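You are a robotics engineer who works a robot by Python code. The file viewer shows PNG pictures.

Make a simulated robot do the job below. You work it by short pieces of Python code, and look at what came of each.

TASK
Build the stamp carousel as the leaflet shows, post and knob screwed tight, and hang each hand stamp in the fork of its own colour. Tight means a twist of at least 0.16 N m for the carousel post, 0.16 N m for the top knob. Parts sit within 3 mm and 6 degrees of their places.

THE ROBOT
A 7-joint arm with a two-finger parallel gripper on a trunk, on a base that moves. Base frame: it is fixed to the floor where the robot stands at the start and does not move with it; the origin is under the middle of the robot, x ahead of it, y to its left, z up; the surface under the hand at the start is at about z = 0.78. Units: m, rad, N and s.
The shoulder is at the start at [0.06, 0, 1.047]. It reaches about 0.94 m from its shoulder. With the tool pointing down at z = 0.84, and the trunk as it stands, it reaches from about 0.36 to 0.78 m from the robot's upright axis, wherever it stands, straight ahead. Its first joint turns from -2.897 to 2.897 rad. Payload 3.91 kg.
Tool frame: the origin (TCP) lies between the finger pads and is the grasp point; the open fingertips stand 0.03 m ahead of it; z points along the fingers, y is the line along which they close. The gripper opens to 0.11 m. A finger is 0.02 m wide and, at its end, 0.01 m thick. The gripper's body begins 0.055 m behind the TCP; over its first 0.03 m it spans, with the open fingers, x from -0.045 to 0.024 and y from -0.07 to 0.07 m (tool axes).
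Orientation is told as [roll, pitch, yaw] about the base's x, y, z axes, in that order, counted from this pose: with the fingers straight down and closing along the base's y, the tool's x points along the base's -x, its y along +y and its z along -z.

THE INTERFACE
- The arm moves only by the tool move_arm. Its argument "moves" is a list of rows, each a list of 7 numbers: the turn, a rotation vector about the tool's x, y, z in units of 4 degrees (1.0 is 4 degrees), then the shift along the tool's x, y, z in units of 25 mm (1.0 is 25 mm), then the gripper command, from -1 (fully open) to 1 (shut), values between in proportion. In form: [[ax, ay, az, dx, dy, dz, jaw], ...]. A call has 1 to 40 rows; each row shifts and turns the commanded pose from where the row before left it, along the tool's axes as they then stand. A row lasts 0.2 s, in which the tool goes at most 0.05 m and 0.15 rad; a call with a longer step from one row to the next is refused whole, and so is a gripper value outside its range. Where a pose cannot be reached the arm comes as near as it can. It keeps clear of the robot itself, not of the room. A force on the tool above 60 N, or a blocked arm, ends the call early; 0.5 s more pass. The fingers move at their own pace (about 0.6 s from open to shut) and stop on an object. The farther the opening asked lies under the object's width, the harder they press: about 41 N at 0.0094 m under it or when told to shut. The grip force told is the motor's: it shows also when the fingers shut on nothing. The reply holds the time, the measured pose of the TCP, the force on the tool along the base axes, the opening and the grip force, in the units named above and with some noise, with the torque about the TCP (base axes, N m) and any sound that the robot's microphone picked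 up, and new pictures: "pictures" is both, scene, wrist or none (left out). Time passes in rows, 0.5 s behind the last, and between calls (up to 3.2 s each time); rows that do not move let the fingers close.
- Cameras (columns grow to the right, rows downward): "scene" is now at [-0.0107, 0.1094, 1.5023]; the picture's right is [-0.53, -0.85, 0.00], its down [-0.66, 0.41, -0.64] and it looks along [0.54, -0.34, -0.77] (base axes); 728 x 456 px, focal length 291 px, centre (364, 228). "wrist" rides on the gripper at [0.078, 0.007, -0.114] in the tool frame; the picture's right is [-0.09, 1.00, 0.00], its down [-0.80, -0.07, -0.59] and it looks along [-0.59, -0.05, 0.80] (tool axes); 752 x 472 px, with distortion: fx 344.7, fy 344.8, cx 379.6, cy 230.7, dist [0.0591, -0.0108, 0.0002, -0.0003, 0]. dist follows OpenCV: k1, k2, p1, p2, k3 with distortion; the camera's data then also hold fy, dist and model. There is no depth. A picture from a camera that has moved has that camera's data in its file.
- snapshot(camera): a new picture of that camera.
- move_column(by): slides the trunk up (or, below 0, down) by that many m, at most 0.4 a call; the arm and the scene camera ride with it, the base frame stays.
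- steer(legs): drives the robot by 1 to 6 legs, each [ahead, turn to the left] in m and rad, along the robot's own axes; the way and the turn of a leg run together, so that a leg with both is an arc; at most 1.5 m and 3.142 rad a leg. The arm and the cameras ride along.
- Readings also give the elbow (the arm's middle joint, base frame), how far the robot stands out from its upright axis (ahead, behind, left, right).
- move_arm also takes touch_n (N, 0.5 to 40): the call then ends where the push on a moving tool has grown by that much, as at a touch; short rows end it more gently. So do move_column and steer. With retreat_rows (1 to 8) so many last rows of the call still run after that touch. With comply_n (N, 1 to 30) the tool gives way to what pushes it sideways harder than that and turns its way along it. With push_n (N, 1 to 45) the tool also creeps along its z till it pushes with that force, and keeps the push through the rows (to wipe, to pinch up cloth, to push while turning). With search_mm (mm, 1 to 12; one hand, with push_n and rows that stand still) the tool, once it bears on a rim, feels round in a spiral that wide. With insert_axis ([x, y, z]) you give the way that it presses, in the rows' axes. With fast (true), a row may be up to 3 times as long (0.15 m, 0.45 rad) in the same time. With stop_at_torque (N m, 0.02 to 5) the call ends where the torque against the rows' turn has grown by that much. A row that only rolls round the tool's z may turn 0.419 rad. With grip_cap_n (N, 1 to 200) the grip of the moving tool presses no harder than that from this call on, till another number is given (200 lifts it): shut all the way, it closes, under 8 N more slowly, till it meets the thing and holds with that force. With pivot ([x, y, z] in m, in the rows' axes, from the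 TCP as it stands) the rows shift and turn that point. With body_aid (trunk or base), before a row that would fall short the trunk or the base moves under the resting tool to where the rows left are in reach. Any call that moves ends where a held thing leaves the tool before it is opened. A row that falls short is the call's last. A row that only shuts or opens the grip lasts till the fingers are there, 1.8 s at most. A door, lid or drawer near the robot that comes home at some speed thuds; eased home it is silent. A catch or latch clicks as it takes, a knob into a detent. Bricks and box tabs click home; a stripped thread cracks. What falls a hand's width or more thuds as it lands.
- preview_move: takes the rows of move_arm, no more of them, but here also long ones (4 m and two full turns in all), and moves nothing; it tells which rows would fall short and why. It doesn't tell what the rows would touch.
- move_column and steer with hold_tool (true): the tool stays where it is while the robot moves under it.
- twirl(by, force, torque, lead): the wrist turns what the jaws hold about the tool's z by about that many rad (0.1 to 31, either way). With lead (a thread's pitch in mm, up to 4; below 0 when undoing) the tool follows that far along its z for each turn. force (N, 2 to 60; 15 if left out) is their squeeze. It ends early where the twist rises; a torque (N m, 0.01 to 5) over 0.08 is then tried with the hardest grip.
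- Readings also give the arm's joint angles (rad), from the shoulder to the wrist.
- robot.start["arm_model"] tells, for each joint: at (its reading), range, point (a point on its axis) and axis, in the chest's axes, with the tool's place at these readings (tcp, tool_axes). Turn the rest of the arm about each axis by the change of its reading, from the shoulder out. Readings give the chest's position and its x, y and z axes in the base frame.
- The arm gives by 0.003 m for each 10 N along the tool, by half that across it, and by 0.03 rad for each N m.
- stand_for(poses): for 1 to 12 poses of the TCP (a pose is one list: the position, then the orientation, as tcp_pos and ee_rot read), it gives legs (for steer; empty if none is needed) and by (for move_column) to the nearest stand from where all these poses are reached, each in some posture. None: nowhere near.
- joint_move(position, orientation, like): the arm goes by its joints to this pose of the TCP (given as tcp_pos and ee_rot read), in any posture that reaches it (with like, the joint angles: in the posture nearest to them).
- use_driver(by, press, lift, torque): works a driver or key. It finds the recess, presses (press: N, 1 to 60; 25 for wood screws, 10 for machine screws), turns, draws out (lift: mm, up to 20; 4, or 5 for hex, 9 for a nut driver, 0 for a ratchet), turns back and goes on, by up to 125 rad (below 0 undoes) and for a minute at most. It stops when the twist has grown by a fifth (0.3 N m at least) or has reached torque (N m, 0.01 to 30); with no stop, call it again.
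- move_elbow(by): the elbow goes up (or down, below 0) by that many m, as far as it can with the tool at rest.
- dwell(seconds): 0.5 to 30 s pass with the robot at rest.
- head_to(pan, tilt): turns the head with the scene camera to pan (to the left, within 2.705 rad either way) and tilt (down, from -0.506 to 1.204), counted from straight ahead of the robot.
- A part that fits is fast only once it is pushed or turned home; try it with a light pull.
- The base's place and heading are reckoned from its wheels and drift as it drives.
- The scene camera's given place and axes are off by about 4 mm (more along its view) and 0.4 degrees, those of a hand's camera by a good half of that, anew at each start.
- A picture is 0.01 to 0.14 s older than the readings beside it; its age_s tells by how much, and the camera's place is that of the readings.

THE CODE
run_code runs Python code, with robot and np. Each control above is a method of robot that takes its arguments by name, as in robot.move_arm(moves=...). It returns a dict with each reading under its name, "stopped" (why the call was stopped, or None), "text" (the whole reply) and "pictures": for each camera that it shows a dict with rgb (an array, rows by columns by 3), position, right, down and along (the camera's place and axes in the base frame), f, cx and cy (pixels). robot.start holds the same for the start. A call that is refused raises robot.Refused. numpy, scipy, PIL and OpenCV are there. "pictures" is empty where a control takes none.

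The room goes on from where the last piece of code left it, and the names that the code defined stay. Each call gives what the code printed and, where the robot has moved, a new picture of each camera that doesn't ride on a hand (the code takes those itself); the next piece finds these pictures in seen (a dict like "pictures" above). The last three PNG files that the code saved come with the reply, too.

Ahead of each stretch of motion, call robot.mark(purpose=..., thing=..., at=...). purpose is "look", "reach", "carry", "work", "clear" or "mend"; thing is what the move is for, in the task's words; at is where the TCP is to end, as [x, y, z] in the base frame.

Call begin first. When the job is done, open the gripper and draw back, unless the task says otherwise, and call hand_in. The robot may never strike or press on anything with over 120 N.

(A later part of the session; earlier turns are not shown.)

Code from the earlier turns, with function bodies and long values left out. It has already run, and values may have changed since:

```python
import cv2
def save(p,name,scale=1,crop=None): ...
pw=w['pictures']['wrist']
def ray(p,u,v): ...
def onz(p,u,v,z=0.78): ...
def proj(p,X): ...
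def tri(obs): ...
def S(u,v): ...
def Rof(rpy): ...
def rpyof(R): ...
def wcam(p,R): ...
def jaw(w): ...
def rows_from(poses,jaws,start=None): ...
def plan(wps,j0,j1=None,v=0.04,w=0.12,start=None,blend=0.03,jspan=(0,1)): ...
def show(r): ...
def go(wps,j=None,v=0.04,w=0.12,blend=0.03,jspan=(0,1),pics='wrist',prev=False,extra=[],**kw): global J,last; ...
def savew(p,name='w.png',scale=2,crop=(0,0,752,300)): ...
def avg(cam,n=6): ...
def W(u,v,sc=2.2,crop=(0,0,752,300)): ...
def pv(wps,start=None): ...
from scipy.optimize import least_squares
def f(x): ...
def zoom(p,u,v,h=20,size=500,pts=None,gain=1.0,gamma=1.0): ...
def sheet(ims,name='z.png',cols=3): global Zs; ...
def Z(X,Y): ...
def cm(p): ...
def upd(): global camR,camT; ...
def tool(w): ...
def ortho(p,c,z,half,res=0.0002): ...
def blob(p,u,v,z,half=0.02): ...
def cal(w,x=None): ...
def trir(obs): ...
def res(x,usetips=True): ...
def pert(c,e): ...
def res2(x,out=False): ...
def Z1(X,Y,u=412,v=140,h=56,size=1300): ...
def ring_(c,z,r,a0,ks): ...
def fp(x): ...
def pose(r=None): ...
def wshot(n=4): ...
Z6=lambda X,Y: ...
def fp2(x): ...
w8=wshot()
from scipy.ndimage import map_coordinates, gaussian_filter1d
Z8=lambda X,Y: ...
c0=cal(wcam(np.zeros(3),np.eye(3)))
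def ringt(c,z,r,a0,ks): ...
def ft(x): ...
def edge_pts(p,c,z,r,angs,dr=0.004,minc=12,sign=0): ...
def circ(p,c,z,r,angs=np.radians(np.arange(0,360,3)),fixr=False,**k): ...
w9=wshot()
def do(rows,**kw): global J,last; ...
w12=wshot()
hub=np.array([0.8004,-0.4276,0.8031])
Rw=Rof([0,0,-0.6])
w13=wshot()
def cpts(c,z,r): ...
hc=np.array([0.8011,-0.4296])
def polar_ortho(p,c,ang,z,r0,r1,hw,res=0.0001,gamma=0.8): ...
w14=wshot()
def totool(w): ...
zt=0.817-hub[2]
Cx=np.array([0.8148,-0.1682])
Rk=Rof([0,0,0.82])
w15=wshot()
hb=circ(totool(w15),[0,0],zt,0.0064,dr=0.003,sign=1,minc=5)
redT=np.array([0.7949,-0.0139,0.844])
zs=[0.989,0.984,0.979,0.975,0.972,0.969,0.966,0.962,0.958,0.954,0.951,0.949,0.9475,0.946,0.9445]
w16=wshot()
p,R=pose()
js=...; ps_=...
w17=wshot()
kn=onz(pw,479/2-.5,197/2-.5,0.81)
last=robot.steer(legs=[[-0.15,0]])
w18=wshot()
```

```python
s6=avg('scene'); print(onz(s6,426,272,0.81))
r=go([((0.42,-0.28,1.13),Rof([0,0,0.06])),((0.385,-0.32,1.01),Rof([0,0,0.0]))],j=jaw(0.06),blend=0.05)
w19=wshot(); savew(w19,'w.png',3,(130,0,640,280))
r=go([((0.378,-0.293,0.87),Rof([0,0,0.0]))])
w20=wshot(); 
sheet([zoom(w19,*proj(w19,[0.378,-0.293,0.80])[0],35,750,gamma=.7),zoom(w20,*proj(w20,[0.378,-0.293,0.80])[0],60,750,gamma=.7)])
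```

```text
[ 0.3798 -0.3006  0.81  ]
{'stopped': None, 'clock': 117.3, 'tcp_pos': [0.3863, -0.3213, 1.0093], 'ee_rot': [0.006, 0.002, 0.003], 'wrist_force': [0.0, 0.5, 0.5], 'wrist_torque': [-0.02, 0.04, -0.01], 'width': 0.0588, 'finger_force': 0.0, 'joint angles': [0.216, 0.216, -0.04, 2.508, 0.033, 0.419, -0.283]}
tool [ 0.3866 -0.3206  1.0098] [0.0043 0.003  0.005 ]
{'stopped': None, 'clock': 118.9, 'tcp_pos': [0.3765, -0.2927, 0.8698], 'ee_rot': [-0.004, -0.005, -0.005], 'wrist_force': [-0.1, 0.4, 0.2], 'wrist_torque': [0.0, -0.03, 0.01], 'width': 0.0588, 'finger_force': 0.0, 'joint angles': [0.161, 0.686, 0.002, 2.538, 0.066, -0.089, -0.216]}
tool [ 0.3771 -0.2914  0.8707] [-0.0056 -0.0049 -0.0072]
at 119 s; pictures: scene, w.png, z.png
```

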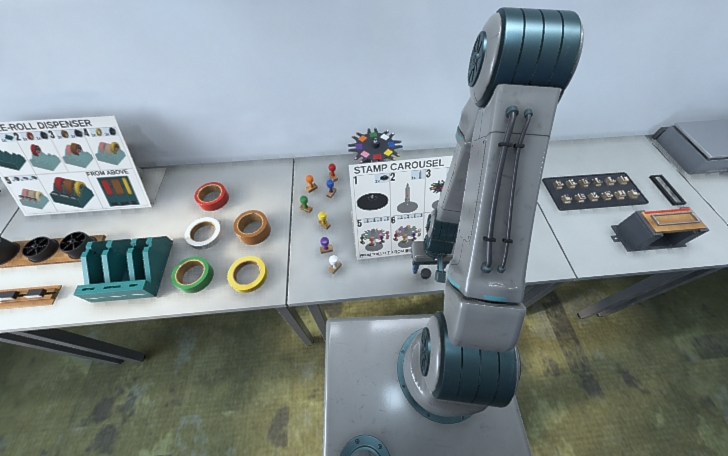

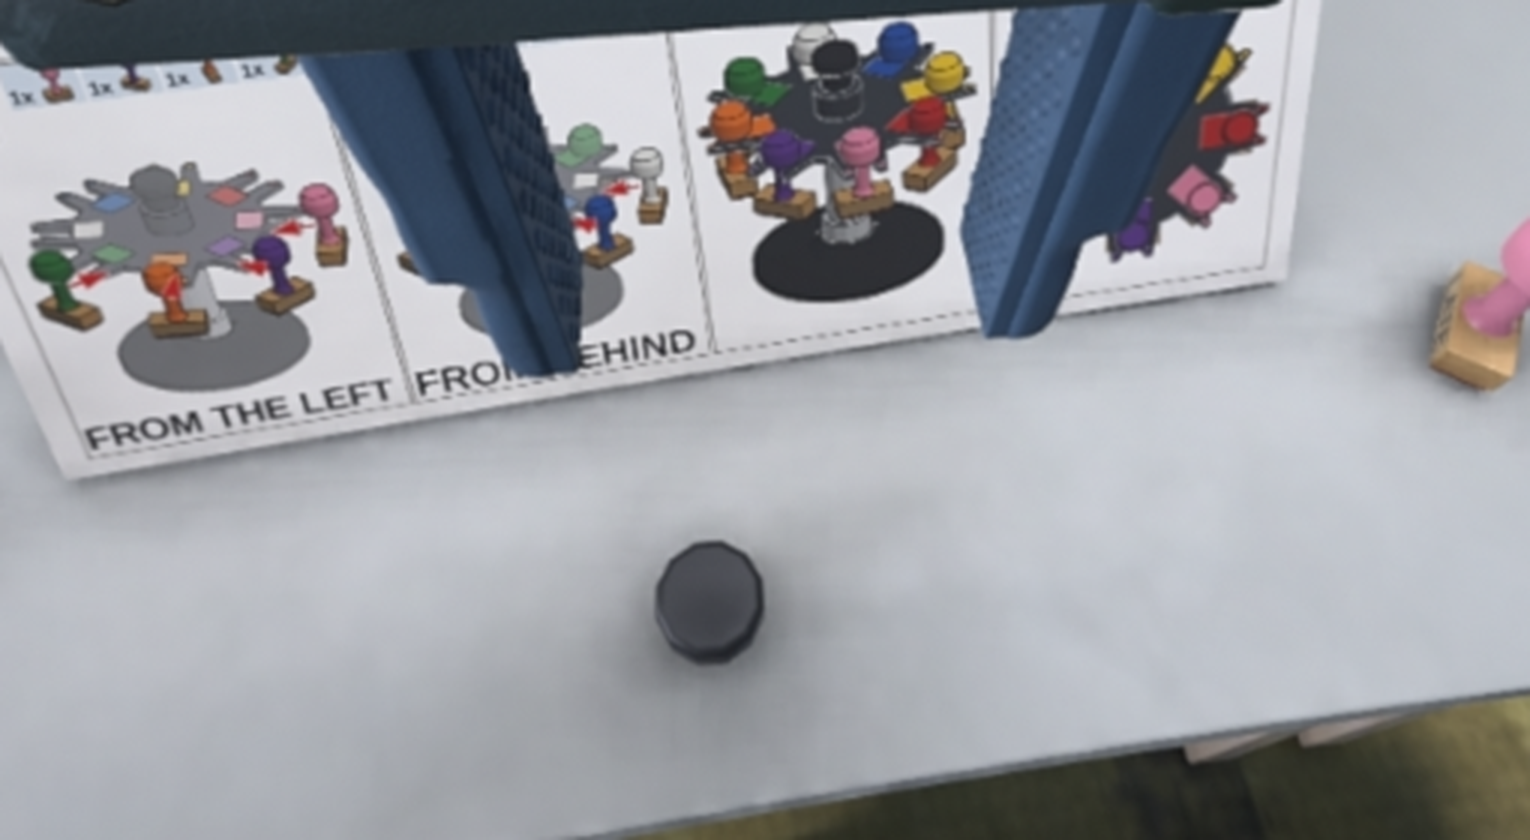

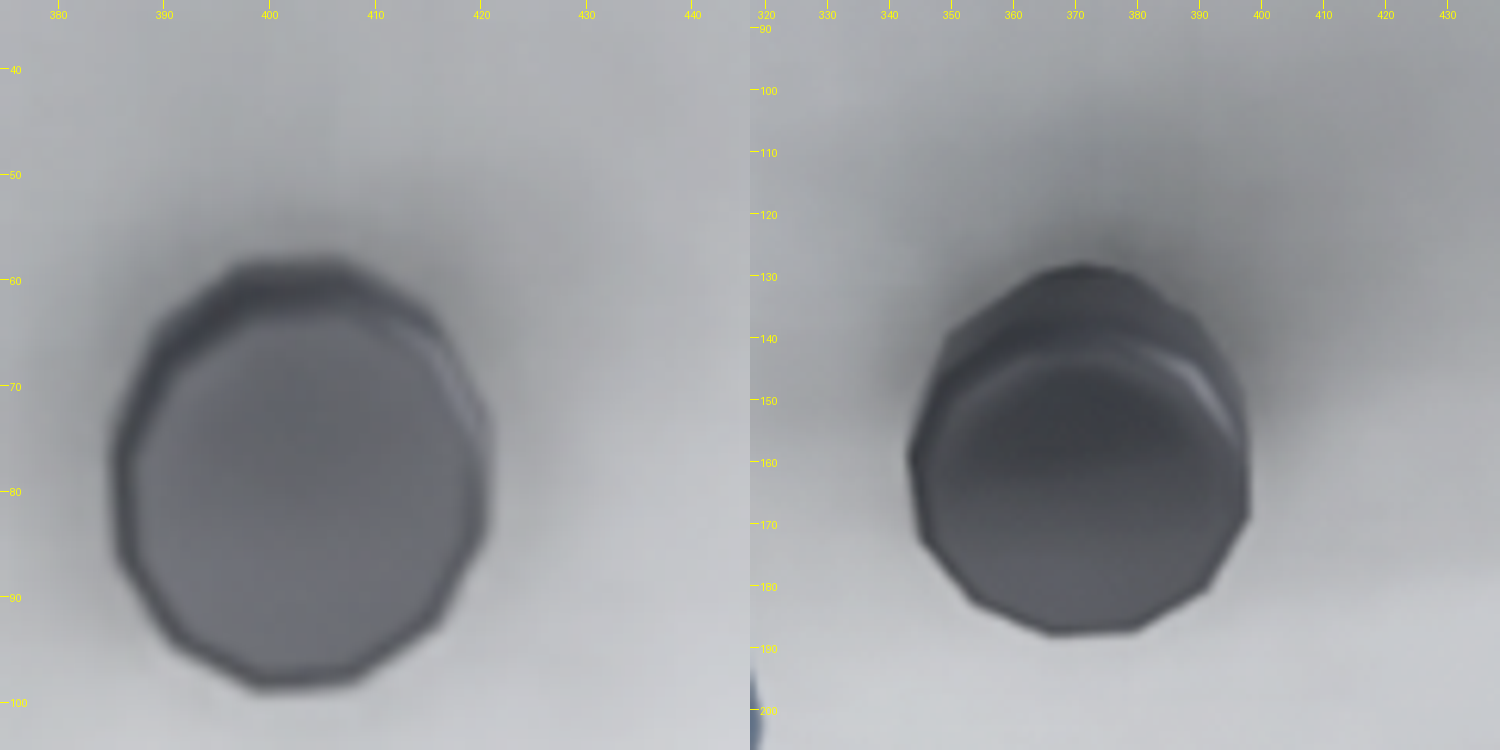

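```python
f19=[Z(*q) for q in [(108,435),(114,555),(170,650),(257,696),(357,688),(440,627),(491,533)]]
n19=[Z(*q) for q in [(155,325),(237,262),(340,255),(430,305)]]
f20=[Z(*q) for q in [(906,456),(918,541),(970,604),(1052,638),(1137,632),(1209,590),(1252,518)]]
n20=[Z(*q) for q in [(948,333),(1198,316)]]
b20=Z(1085,263)
def rg(c,z,r,a0,degs): return np.array([[c[0]+r*np.cos(a0+np.radians(d)),c[1]+r*np.sin(a0+np.radians(d)),z] for d in degs])
fd=[-105,-75,-45,-15,15,45,75]
def fk(x):
    c=x[:2];c2=c+x[6:8]
    return np.r_[(proj(w20,rg(c,x[2],x[3],x[4],fd))-f20).ravel(),(proj(w20,rg(c,x[5],x[3],x[4],[-135,135]))-n20).ravel(),(proj(w19,rg(c2,x[2],x[3],x[4],fd))-f19).ravel(),(proj(w19,rg(c2,x[5],x[3],x[4],[-135,-165,165,135]))-n19).ravel(),x[6:8]/0.001*0.5]
o=least_squares(fk,[0.38,-0.295,0.81,0.015,0,0.795,0,0],x_scale=0.001);print(o.x,np.abs(o.fun).max(),np.sqrt(np.diag(np.linalg.inv(o.jac.T@o.jac)))*0.5); kf=o.x
print(onz(w20,*b20,0.78))
savew(w18,'w.png',7,(0,0,150,165))
print(pv([((kf[0],kf[1],0.822),Rof([0,0,kf[4]]))]))
```

```text
[ 0.386  -0.2978  0.8046  0.0159 -0.0247  0.795  -0.0007 -0.0017] 1.3325729500066075 [0.0013 0.0002 0.0027 0.0002 0.005  0.0029 0.0007 0.0004]
[ 0.3746 -0.2966  0.78  ]
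every row is in reach
at 119 s; pictures: scene, w.png
```

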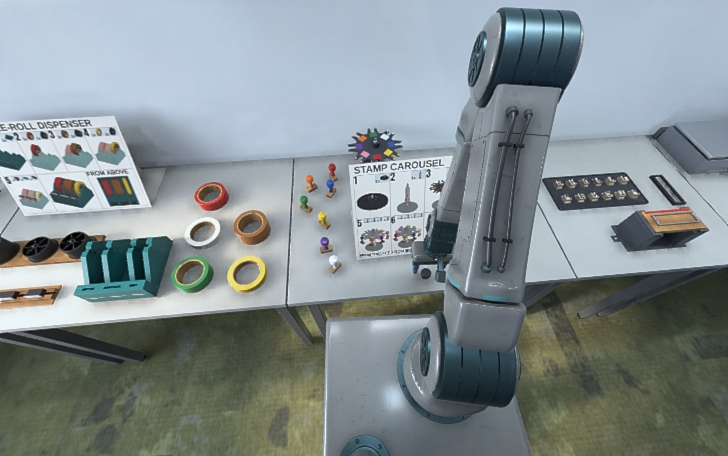

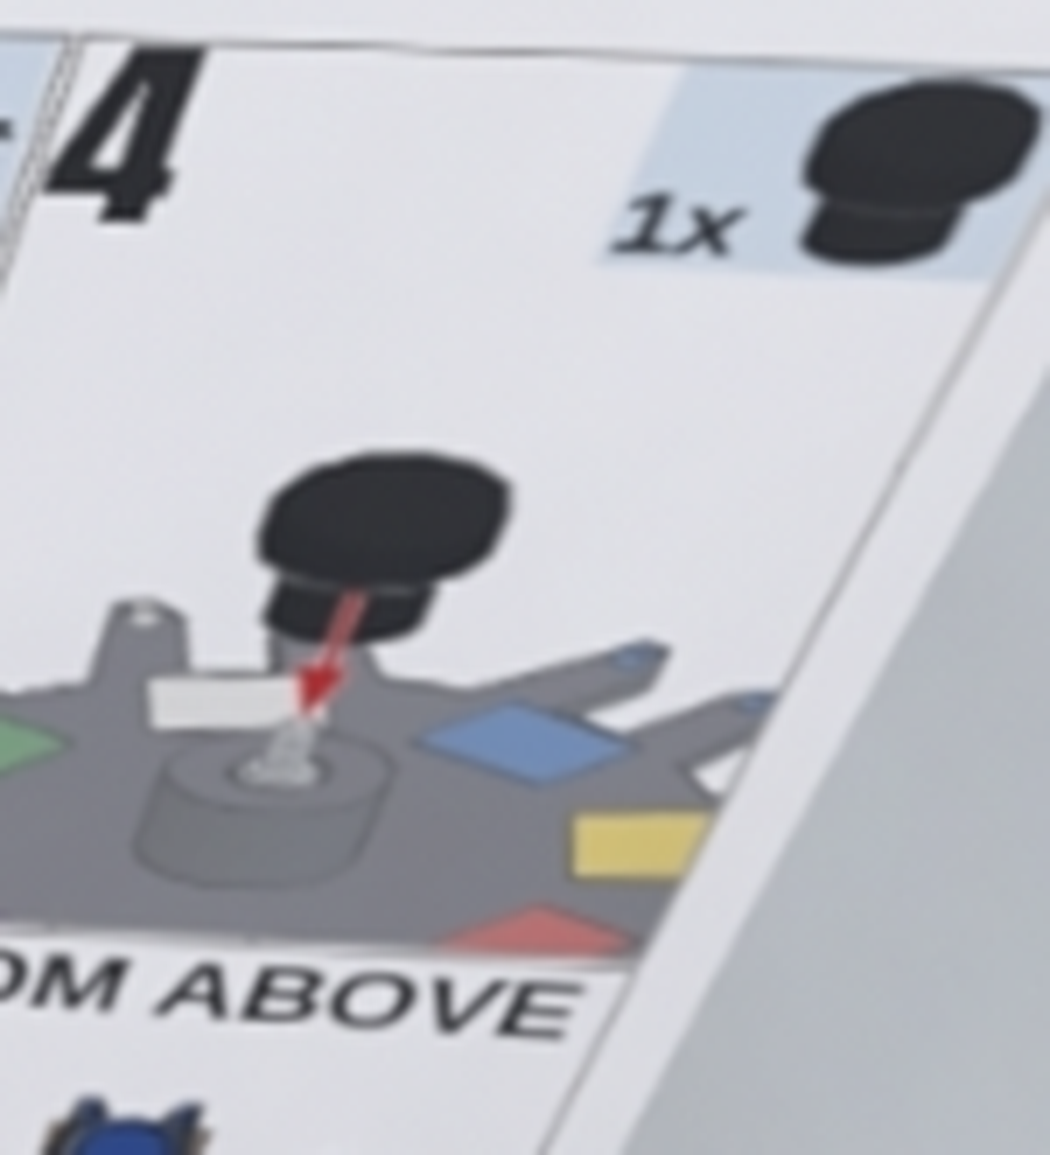

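```python
Rn=Rof([0,0,-0.025]); kc=np.array([0.3856,-0.2978])
r=go([((kc[0],kc[1],0.845),Rn),((kc[0],kc[1],0.8165),Rn)],j=jaw(0.048),v=0.02,blend=0.008,extra=[[0]*6+[1.0]])
w21=wshot(); zoom(w21,380,190,60,1000,proj(w21,np.vstack([rg(kc,0.8053,0.0159,-0.025,np.arange(15,360,30)),rg(kc,0.78,0.011,-0.025,np.arange(135,240,10))])),gamma=.7).save('z1.png')
```

```text
{'stopped': None, 'clock': 120.9, 'tcp_pos': [0.3863, -0.2976, 0.8167], 'ee_rot': [0.003, 0.002, -0.02], 'wrist_force': [0.5, -0.6, 0.0], 'wrist_torque': [0.02, 0.02, -0.03], 'width': 0.0292, 'finger_force': 40.0, 'joint angles': [0.197, 0.873, 0.016, 2.445, 0.052, -0.173, -0.216]}
tool [ 0.3863 -0.2999  0.8152] [ 0.0031  0.0045 -0.0186]
at 121 s; pictures: scene, z1.png
```

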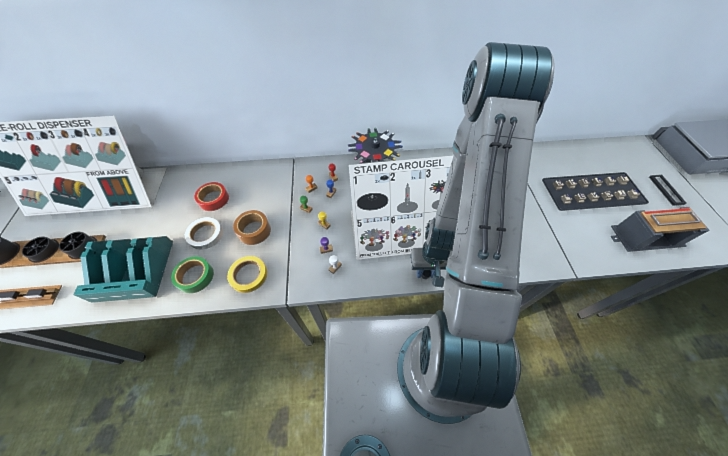

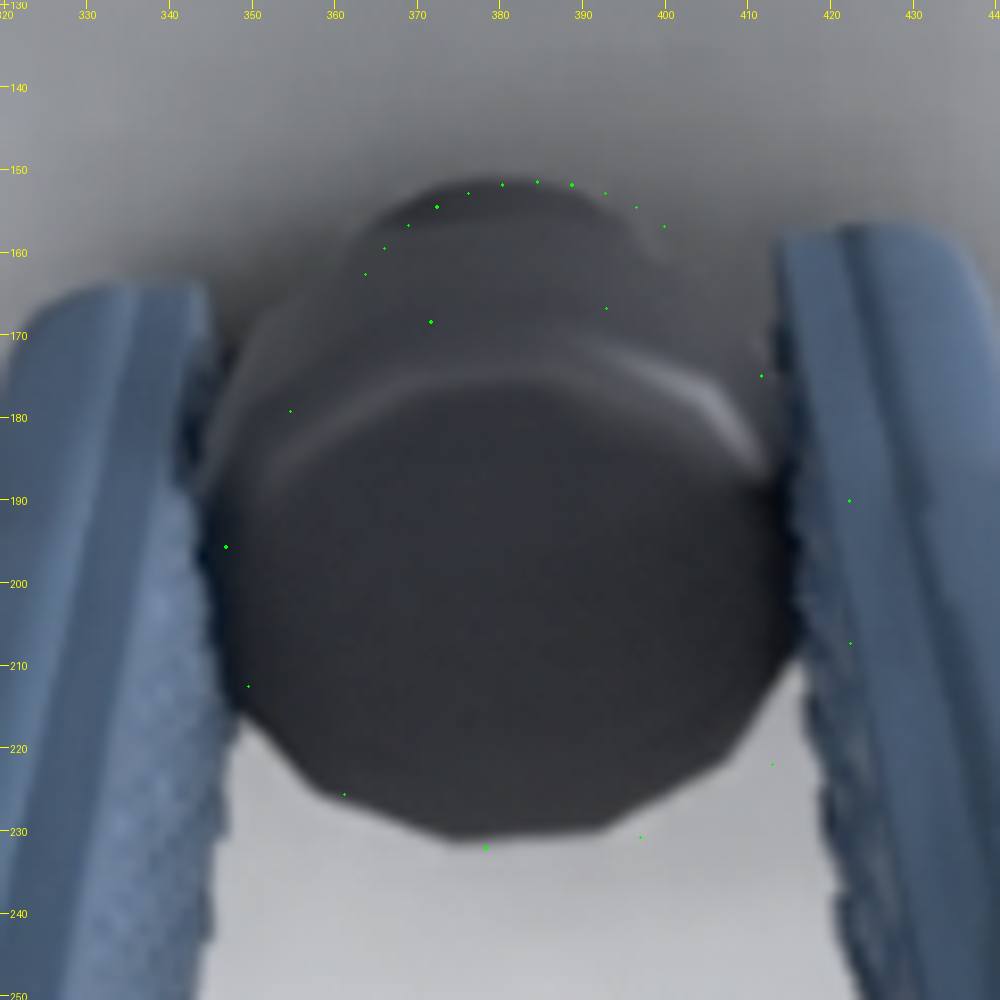

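```python
robot.mark(purpose='carry',thing='top knob',at=[Cx[0],Cx[1],0.976])
r=go([((0.386,-0.298,0.92),Rn),((0.42,-0.28,1.10),Rof([0,0,0.15])),((0.52,-0.24,1.145),Rof([0,0,0.35]))],blend=0.05)
last=robot.steer(legs=[[0.10,0]]); print(last['text'])
if not last['stopped']:
    Rk=Rof([0,0,1.15])
    side=Cx+0.033*np.array([-np.sin(1.15),np.cos(1.15)])-0.012*np.array([np.cos(1.15),np.sin(1.15)])
    r=go([((0.75,-0.19,1.14),Rof([0,0,0.8])),((side[0],side[1],1.06),Rk),((side[0],side[1],1.015),Rk)],v=0.035,blend=0.04)
    w22=wshot(); savew(w22); zoom(w22,350,150,100,1300,proj(w22,[[*Cx,0.946],[*Cx,0.9345]]),gamma=.7).save('z1.png')
```

```text
{'stopped': None, 'clock': 123.8, 'tcp_pos': [0.5197, -0.238, 1.1471], 'ee_rot': [-0.005, -0.005, 0.344], 'wrist_force': [-0.4, -0.5, 0.4], 'wrist_torque': [0.01, 0.0, 0.0], 'width': 0.0292, 'finger_force': 39.9, 'joint angles': [0.033, 0.194, 0.059, 1.99, -0.017, 0.953, -0.302]}
clock: 125.4
tcp_pos: [0.6198, -0.2371, 1.148]
ee_rot: [-0.003, -0.007, 0.343]
wrist_force: [0.2, -0.6, 0.4]
wrist_torque: [0.02, -0.02, 0.0]
width: 0.0292
finger_force: 40.4
joint angles: [0.033, 0.194, 0.059, 1.991, -0.016, 0.951, -0.302]
elbow: [0.3115, -0.2512, 1.5214]
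trunk travel left (down, up): [-0.602, 0.008]
robot x, y, heading: [0.1409, -0.2499, 0.007]
stands out: [0.526, 0.251, 0.258, 0.258]
chest position: [0.1406, -0.2475, 1.1567]
chest axes: [[1.0, 0.006, 0.0003], [-0.006, 1.0, -0.0001], [-0.0003, 0.0001, 1.0]]
head pan, tilt: [-0.049, 1.0]
{'stopped': None, 'clock': 127.8, 'tcp_pos': [0.7795, -0.1649, 1.0142], 'ee_rot': [0.001, 0.0, 1.15], 'wrist_force': [-0.5, -0.2, 0.2], 'wrist_torque': [0.02, -0.01, 0.01], 'width': 0.0292, 'finger_force': 39.9, 'joint angles': [0.0, 0.763, 0.208, 1.491, -0.182, 0.908, -0.88]}
tool [ 0.7805 -0.1659  1.0153] [-0.0011 -0.0008  1.1486]
at 128 s; pictures: scene, w.png, z1.png
```

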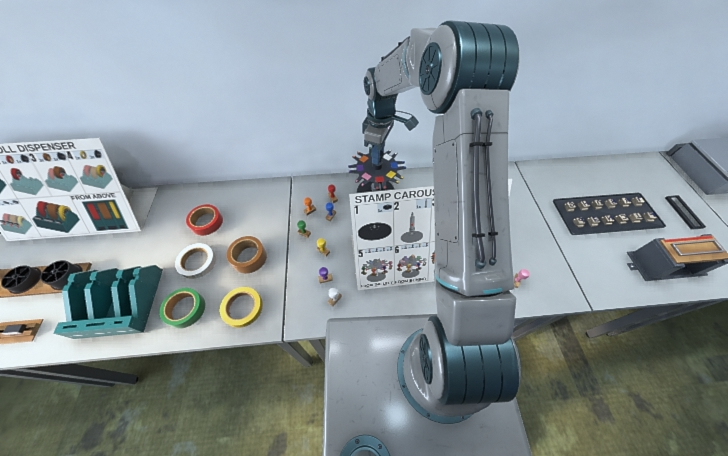

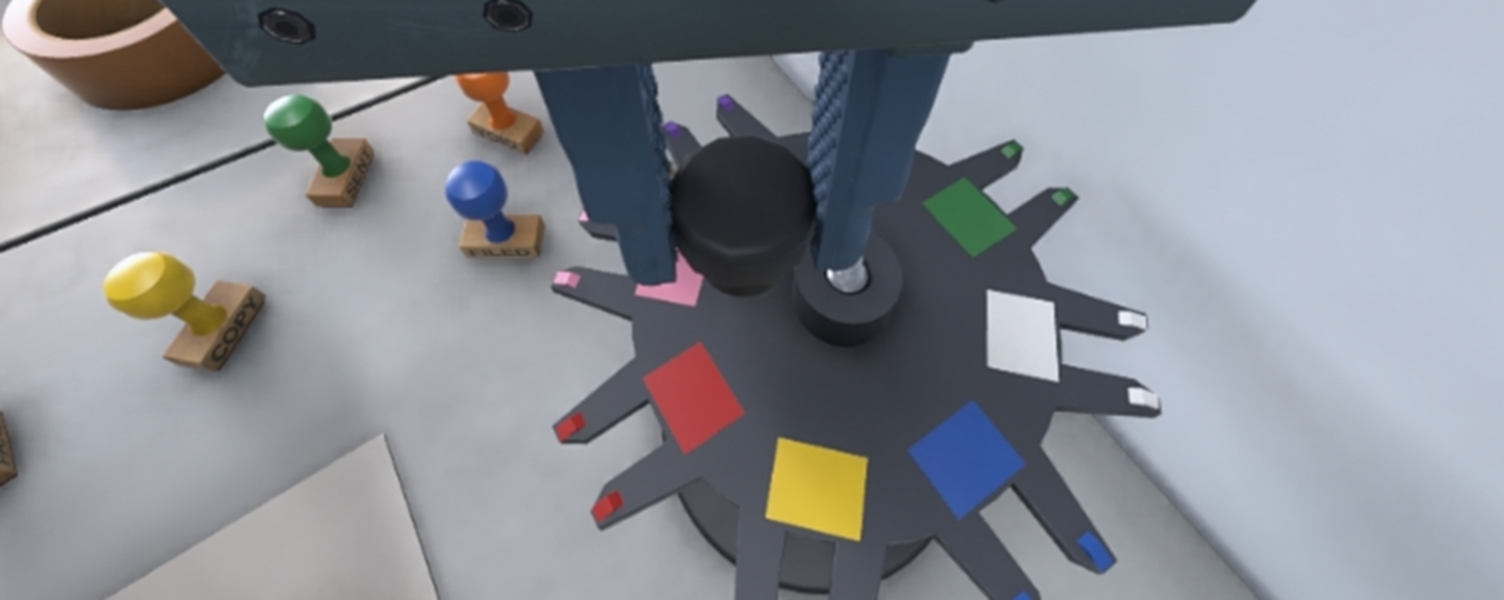

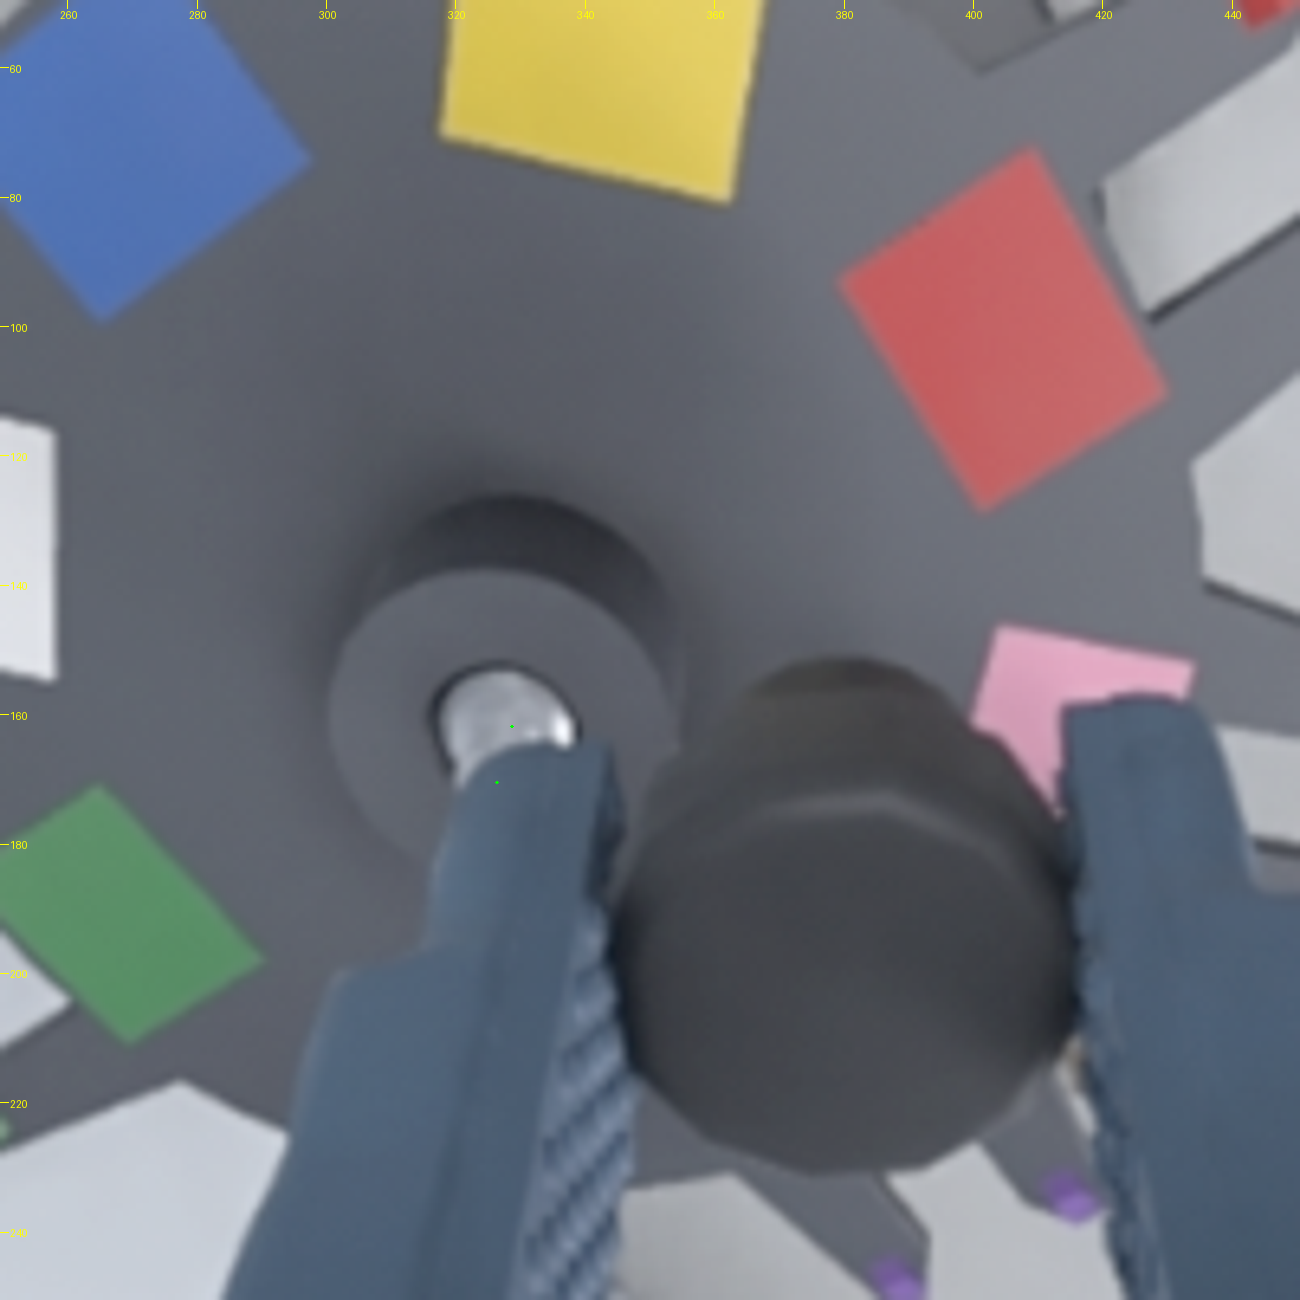

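```python
order=['pink','purple','orange','green','white','blue','yellow','red']
def colmask(rgb,n):
    h,s,v=[a.astype(float) for a in cv2.split(cv2.cvtColor(rgb.reshape(-1,1,3).astype(np.uint8),cv2.COLOR_RGB2HSV))]; h=h*2;s/=255;v/=255
    m=dict(pink=(h>305)&(h<345)&(s>.15),purple=(h>250)&(h<290)&(s>.33),orange=(h>14)&(h<34)&(s>.5),green=(h>110)&(h<160)&(s>.3),white=(s<.15)&(v>.7),blue=(h>214)&(h<235)&(s>.48)&(v>.4),yellow=(h>40)&(h<62)&(s>.45),red=((h>348)|(h<9))&(s>.45))[n]
    return m.reshape(rgb.shape[:-1])
def wpt(x,k,r,t,dz=0):
    a=x[3]-k*np.pi/4; r=np.asarray(r,float);t=np.asarray(t,float)
    dx=r*np.cos(a)-t*np.sin(a); dy=r*np.sin(a)+t*np.cos(a)
    return np.stack([x[0]+dx,x[1]+dy,x[2]+dz+x[4]*dx+x[5]*dy],-1)
RI,RO,HT=0.0456,0.0659,0.0127
def wheel_fit(w,x0,tilt=0.002,zs=0.003,verbose=True):
    x=np.array(x0,float); g=w['rgb'].astype(float)
    for it,span in enumerate((0.006,0.003,0.002)):
        obs=[]; ss=np.linspace(-span,span,61)
        for k,n in enumerate(order):
            E=[(RI,t,-1,0) for t in np.linspace(-.009,.009,6)]+[(r,HT*s,0,s) for s in(-1,1) for r in np.linspace(.049,.062,5)]
            for r,t,nr,nt in E:
                uv=proj(w,wpt(x,k,r+ss*nr,t+ss*nt))
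                if uv.min()<1 or uv[:,0].max()>g.shape[1]-2 or uv[:,1].max()>255: continue
                pr=np.stack([map_coordinates(g[...,c],uv[:,::-1].T,order=1) for c in range(3)],1)
                d=np.linalg.norm(gaussian_filter1d(pr,3,axis=0,order=1),axis=1); i=d.argmax(); m=max(int(0.0012/span*30),4)
                if i<m or i>60-m or not colmask(pr[[i-m]],n)[0]: continue
                o_=pr[i+m]
                if o_.max()>135 or o_.max()-o_.min()>32: continue
                obs.append((k,r,t,nr,nt,uv[i]))
        D=np.array([ray(w,*o[5]) for o in obs]); K=np.array([o[:5] for o in obs])
        def f(y):
            nrm=np.array([-y[4],-y[5],1]); s=((y[:3]-w['position'])@nrm)/(D@nrm); X=w['position']+D*s[:,None]-y[:3]
            a=y[3]-K[:,0]*np.pi/4; r=X[:,0]*np.cos(a)+X[:,1]*np.sin(a); t=-X[:,0]*np.sin(a)+X[:,1]*np.cos(a)
            return np.r_[((r-K[:,1])*K[:,3]+(t-K[:,2])*K[:,4]-y[6])/0.0004,(y[2]-x0[2])/zs,y[4]/tilt,y[5]/tilt,y[6]/0.0003]
        o=least_squares(f,np.r_[x,0],loss='soft_l1',x_scale=0.001); x=o.x[:6]
    if verbose: print('wheel',x,'pink at %.1f deg'%np.degrees(x[3]),'n',np.bincount(K[:,0].astype(int),minlength=8),'rms mm %.2f'%(np.median(np.abs(o.fun[:-4]))*0.4*1.48),'edge %.2f'%(o.x[6]*1000))
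    return x
wheel_fit(w13,[*hc,0.7845,np.radians(57.3),0,0])
WX=wheel_fit(w16,[*Cx,0.916,np.radians(138.5),0,0]); print(circ(w16,WX,WX[2]+0.0186,0.0064,dr=0.002,sign=1,minc=3))
WX=wheel_fit(w22,[*Cx,0.916,np.radians(138.5),0,0])
Z22=lambda X,Y: Z1(X,Y,350,150,100,1300)
far=[Z22(*q) for q in [(636,1075),(708,1140),(812,1176),(925,1168),(1022,1108),(1080,1022)]]
boss=[Z22(*q) for q in [(742,712),(785,672),(845,655),(900,668),(948,703)]]
def fk2(x):
    return np.r_[(proj(c0,rg(x,x[2],x[3],x[4],[-105,-135,-165,165,135,105]))-far).ravel(),[(np.linalg.norm(onz(c0,*b,x[5])[:2]-x[:2])-x[6])/0.00045 for b in boss],(x[5]-0.036)/0.001,(x[6]-0.011)/0.001,(x[5]-x[2]-0.026)/0.002]
o=least_squares(fk2,[0,0,0.011,0.0155,0,0.036,0.011],x_scale=0.001);print(o.x,o.fun.round(1))
```

```text
wheel [ 0.8011 -0.43    0.784   1.0008 -0.0006 -0.0003] pink at 57.3 deg n [16  6 16  8 16 13 16 16] rms mm 0.09 edge -0.05
wheel [ 0.816  -0.1691  0.9148  2.4244 -0.0007 -0.0007] pink at 138.9 deg n [16  5  3  0 16 16 16 16] rms mm 0.10 edge -0.07
(array([ 0.8159, -0.1691,  0.0072]), 72, 113)
wheel [ 0.816  -0.1679  0.9162  2.4239 -0.0002 -0.    ] pink at 138.9 deg n [ 8  0  0 16 16 16 16 16] rms mm 0.09 edge -0.06
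[ 0.0009  0.0001  0.0086  0.0148 -0.0305  0.036   0.0104] [-0.1 -1.4  0.2  0.4  0.5  0.4  0.6 -0.   0.2  0.6 -0.6 -0.1 -1.2  0.1
  0.9  0.3 -0.4 -0.  -0.6  0.7]
at 128 s; pictures: none, as the robot has not moved
```

```python
kt=np.array([0.0008,0.0001,0.036])
T=np.array([WX[0],WX[1],0.951])-Rk@kt
r=go([(T+[0,0,0.014],Rk),(T,Rk)],v=0.02,blend=0.012)
w23=wshot(); WX=wheel_fit(w23,WX); p,R=w23['tool']; print('knob bottom',p+R@kt)
zs=WX[2]-0.916+np.array([0.9495,0.948,0.9465,0.945,0.9435,0.942,0.9405,0.939,0.9375,0.936])
r=do(rows_from([(np.array([WX[0],WX[1],z])-Rk@kt,Rk) for z in zs],[1]*len(zs)),touch_n=4)
w24=wshot(); WX=wheel_fit(w24,WX); p,R=w24['tool']; print('knob bottom',p+R@kt); savew(w24)
```

```text
{'stopped': None, 'clock': 129.1, 'tcp_pos': [0.8159, -0.1673, 0.9847], 'ee_rot': [0.001, 0.0, 1.15], 'wrist_force': [-0.3, -0.9, -0.2], 'wrist_torque': [-0.01, -0.02, -0.01], 'width': 0.0292, 'finger_force': 40.3, 'joint angles': [-0.007, 0.892, 0.199, 1.33, -0.192, 0.939, -0.897]}
tool [ 0.8159 -0.1677  0.9838] [-0.0006  0.0019  1.149 ]
wheel [ 0.8152 -0.1678  0.9144  2.425  -0.     -0.0003] pink at 138.9 deg n [16  3  2  8 16 16 16 16] rms mm 0.08 edge -0.08
knob bottom [ 0.8155 -0.1684  0.9478]
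{'stopped': "stopped in row 9: the force on the tool changed by as much as was asked; the commanded pose now lies on the row's line, as far along as the tool got", 'clock': 131.4, 'tcp_pos': [0.8157, -0.1666, 0.9757], 'ee_rot': [0.004, 0.001, 1.151], 'wrist_force': [0.6, -0.3, 1.0], 'wrist_torque': [0.02, 0.14, -0.01], 'width': 0.0292, 'finger_force': 40.1, 'joint angles': [-0.009, 0.904, 0.197, 1.333, -0.192, 0.927, -0.895]}
["joints allow a turn about the tool's z of: [4.538, -2.443]", "stopped in row 9: the force on the tool changed by as much as was asked; the commanded pose now lies on the row's line, as far along as the tool got"]
tool [ 0.8162 -0.1663  0.9757] [0.004  0.0014 1.1495]
wheel [ 0.8165 -0.1666  0.9151  2.4253 -0.0002 -0.0001] pink at 139.0 deg n [16  6  5  8 16 16 16 16] rms mm 0.08 edge -0.08
knob bottom [ 0.8157 -0.167   0.9397]
at 131 s; pictures: scene, w.png
```

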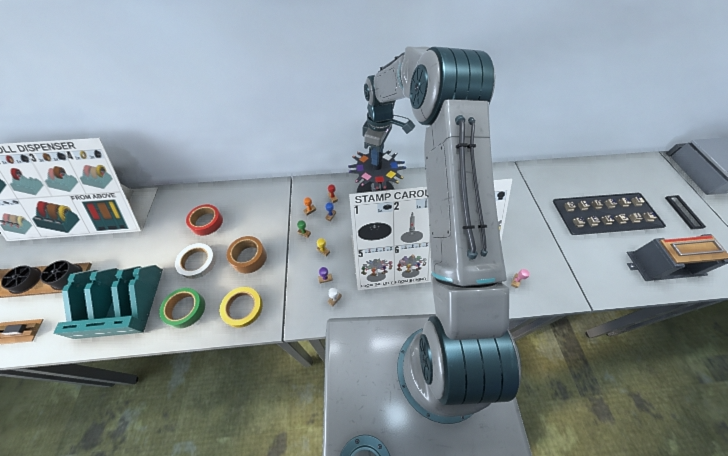

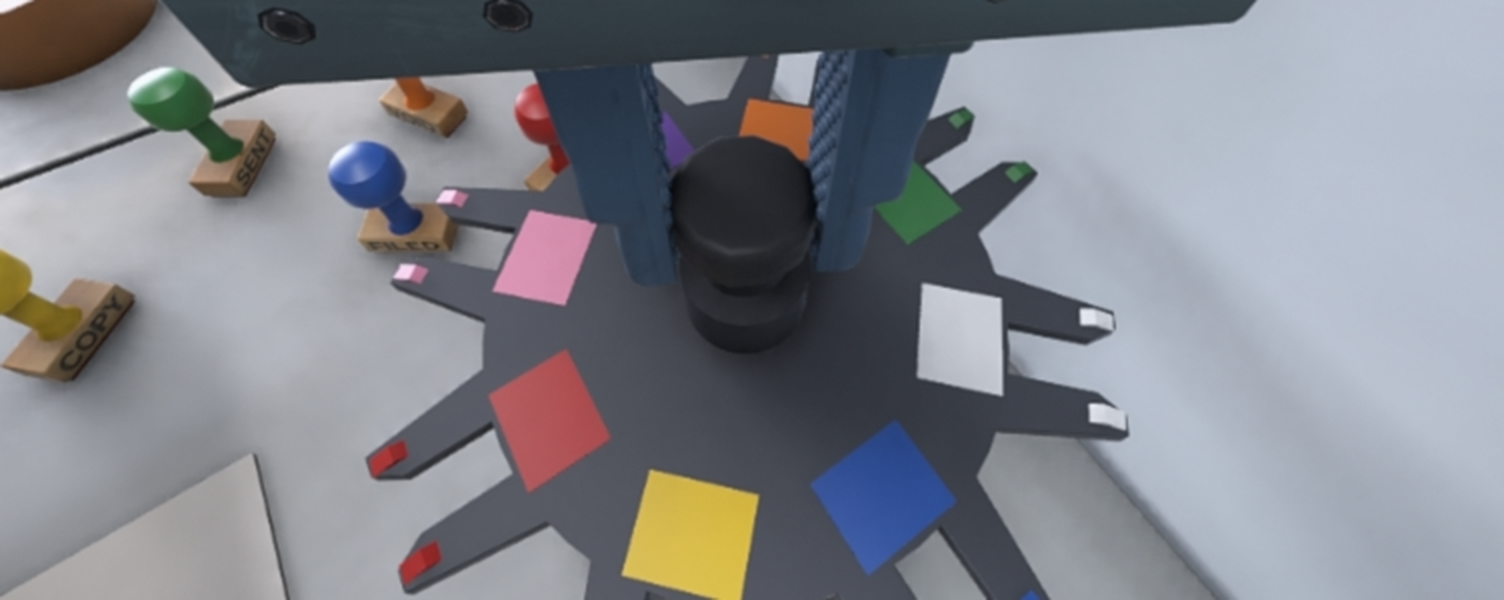

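```python
robot.mark(purpose='work',thing='top knob',at=[WX[0],WX[1],0.971])
last=robot.twirl(by=31,force=15,torque=0.23,lead=1.0); print(last['text'])
w25=wshot(); savew(w25)
try: WX=wheel_fit(w25,WX)
except Exception as e: print(e)
sheet([zoom(w24,380,180,60,700,gamma=.6),zoom(w25,380,180,60,700,gamma=.6)])
```

```text
clock: 190.8
tcp_pos: [0.8163, -0.1674, 0.9717]
ee_rot: [-0.002, 0.009, -0.816]
wrist_force: [-0.2, -0.1, 0.2]
mean force: [-0.01, 0.17, 0.16]
wrist_torque: [-0.01, 0.01, -0.02]
width: 0.0465
finger_force: 0.1
joint angles: [-0.22, 0.908, -0.164, 1.335, 0.169, 0.918, 0.836]
elbow: [0.5146, -0.1802, 1.3611]
trunk travel left (down, up): [-0.602, 0.008]
robot x, y, heading: [0.141, -0.2499, 0.007]
stands out: [0.732, 0.251, 0.258, 0.258]
chest position: [0.1411, -0.2474, 1.1567]
chest axes: [[1.0, 0.0059, -0.0001], [-0.0059, 1.0, -0.0001], [0.0001, 0.0001, 1.0]]
head pan, tilt: [-0.049, 1.0]
fingers rolled: 24.871
strokes: 10
stopped: the twist at the wrist rose to the torque asked for
tool [ 0.8147 -0.1677  0.9715] [-0.0013  0.0092 -0.8189]
wheel [ 0.8152 -0.1681  0.915   2.43   -0.0004  0.0002] pink at 139.2 deg n [16 16 16  0 11  9 13 16] rms mm 0.06 edge -0.04
at 191 s; pictures: scene, w.png, z.png
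```

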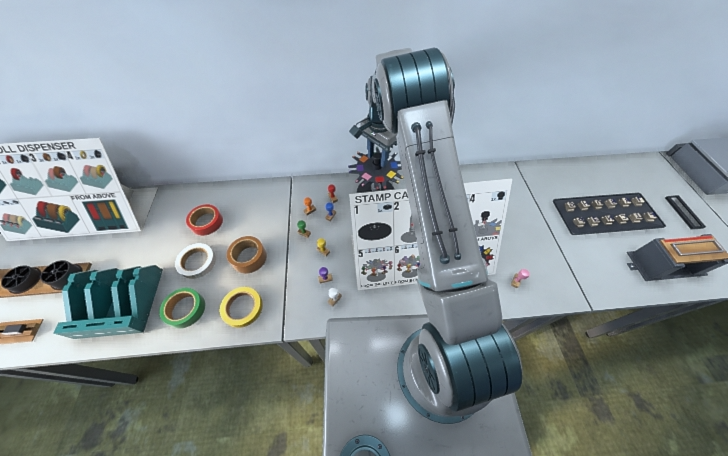

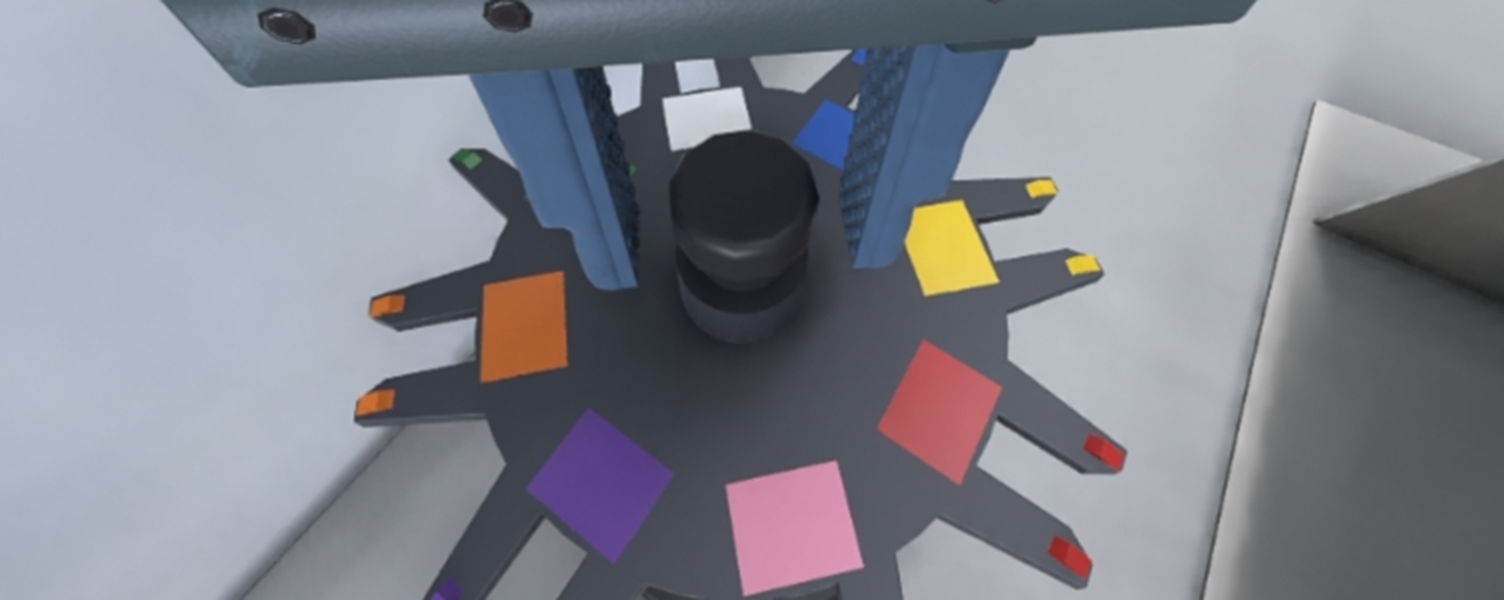

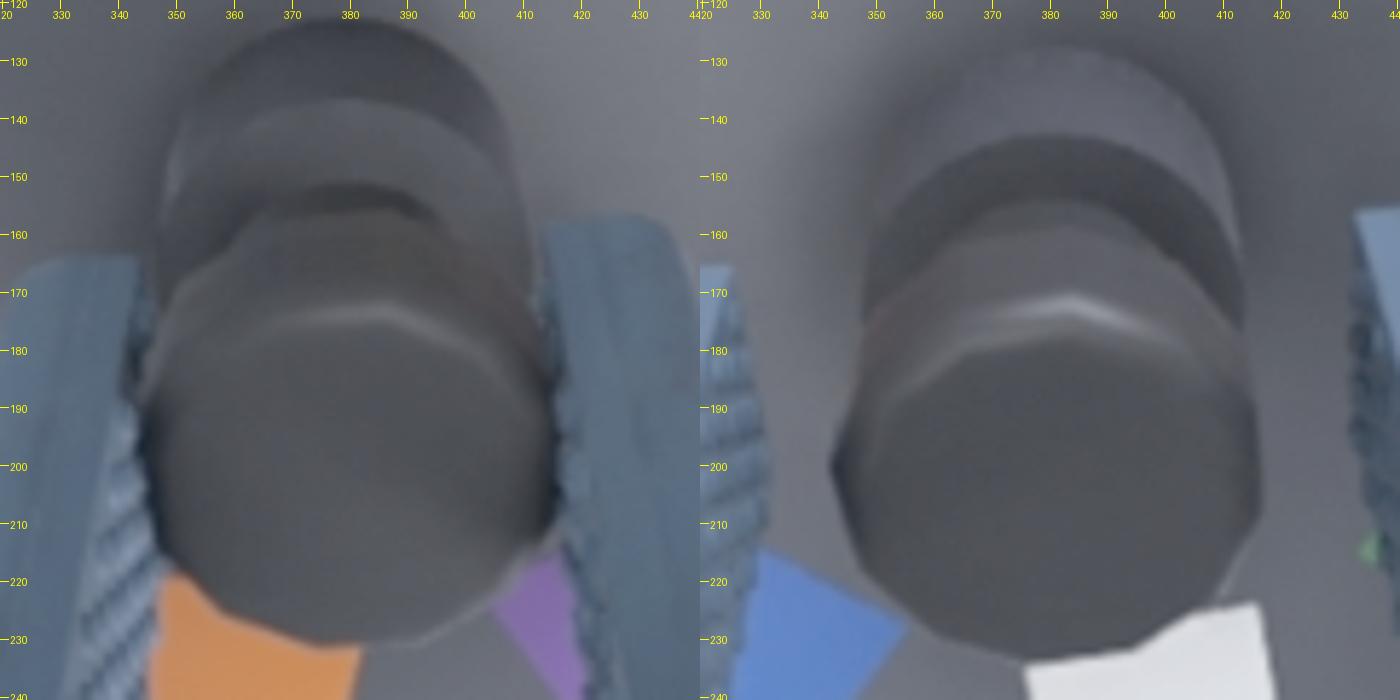

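```python
st0=dict(red=(0.795,-0.014),blue=(0.712,-0.008),orange=(0.74,0.065),green=(0.645,0.078),yellow=(0.573,0.013),purple=(0.48,0.003),white=(0.416,-0.024),pink=(0.45,-0.57))
def zs_(w,n,size=500,pts=None,h=None):
    c=np.array([*st0[n],0.815]); uv=proj(w,c)[0]; h=h or int(0.05*345/((c-w['position'])@w['along']))
    return zoom(w,*uv,h,size,None if pts is None else proj(w,pts))
sheet([zs_(w9,'red',750),zs_(w8,'orange',750),zs_(w16,'orange',750),zs_(w24,'green',750)],cols=2)
```

```text
at 191 s; pictures: z.png
```

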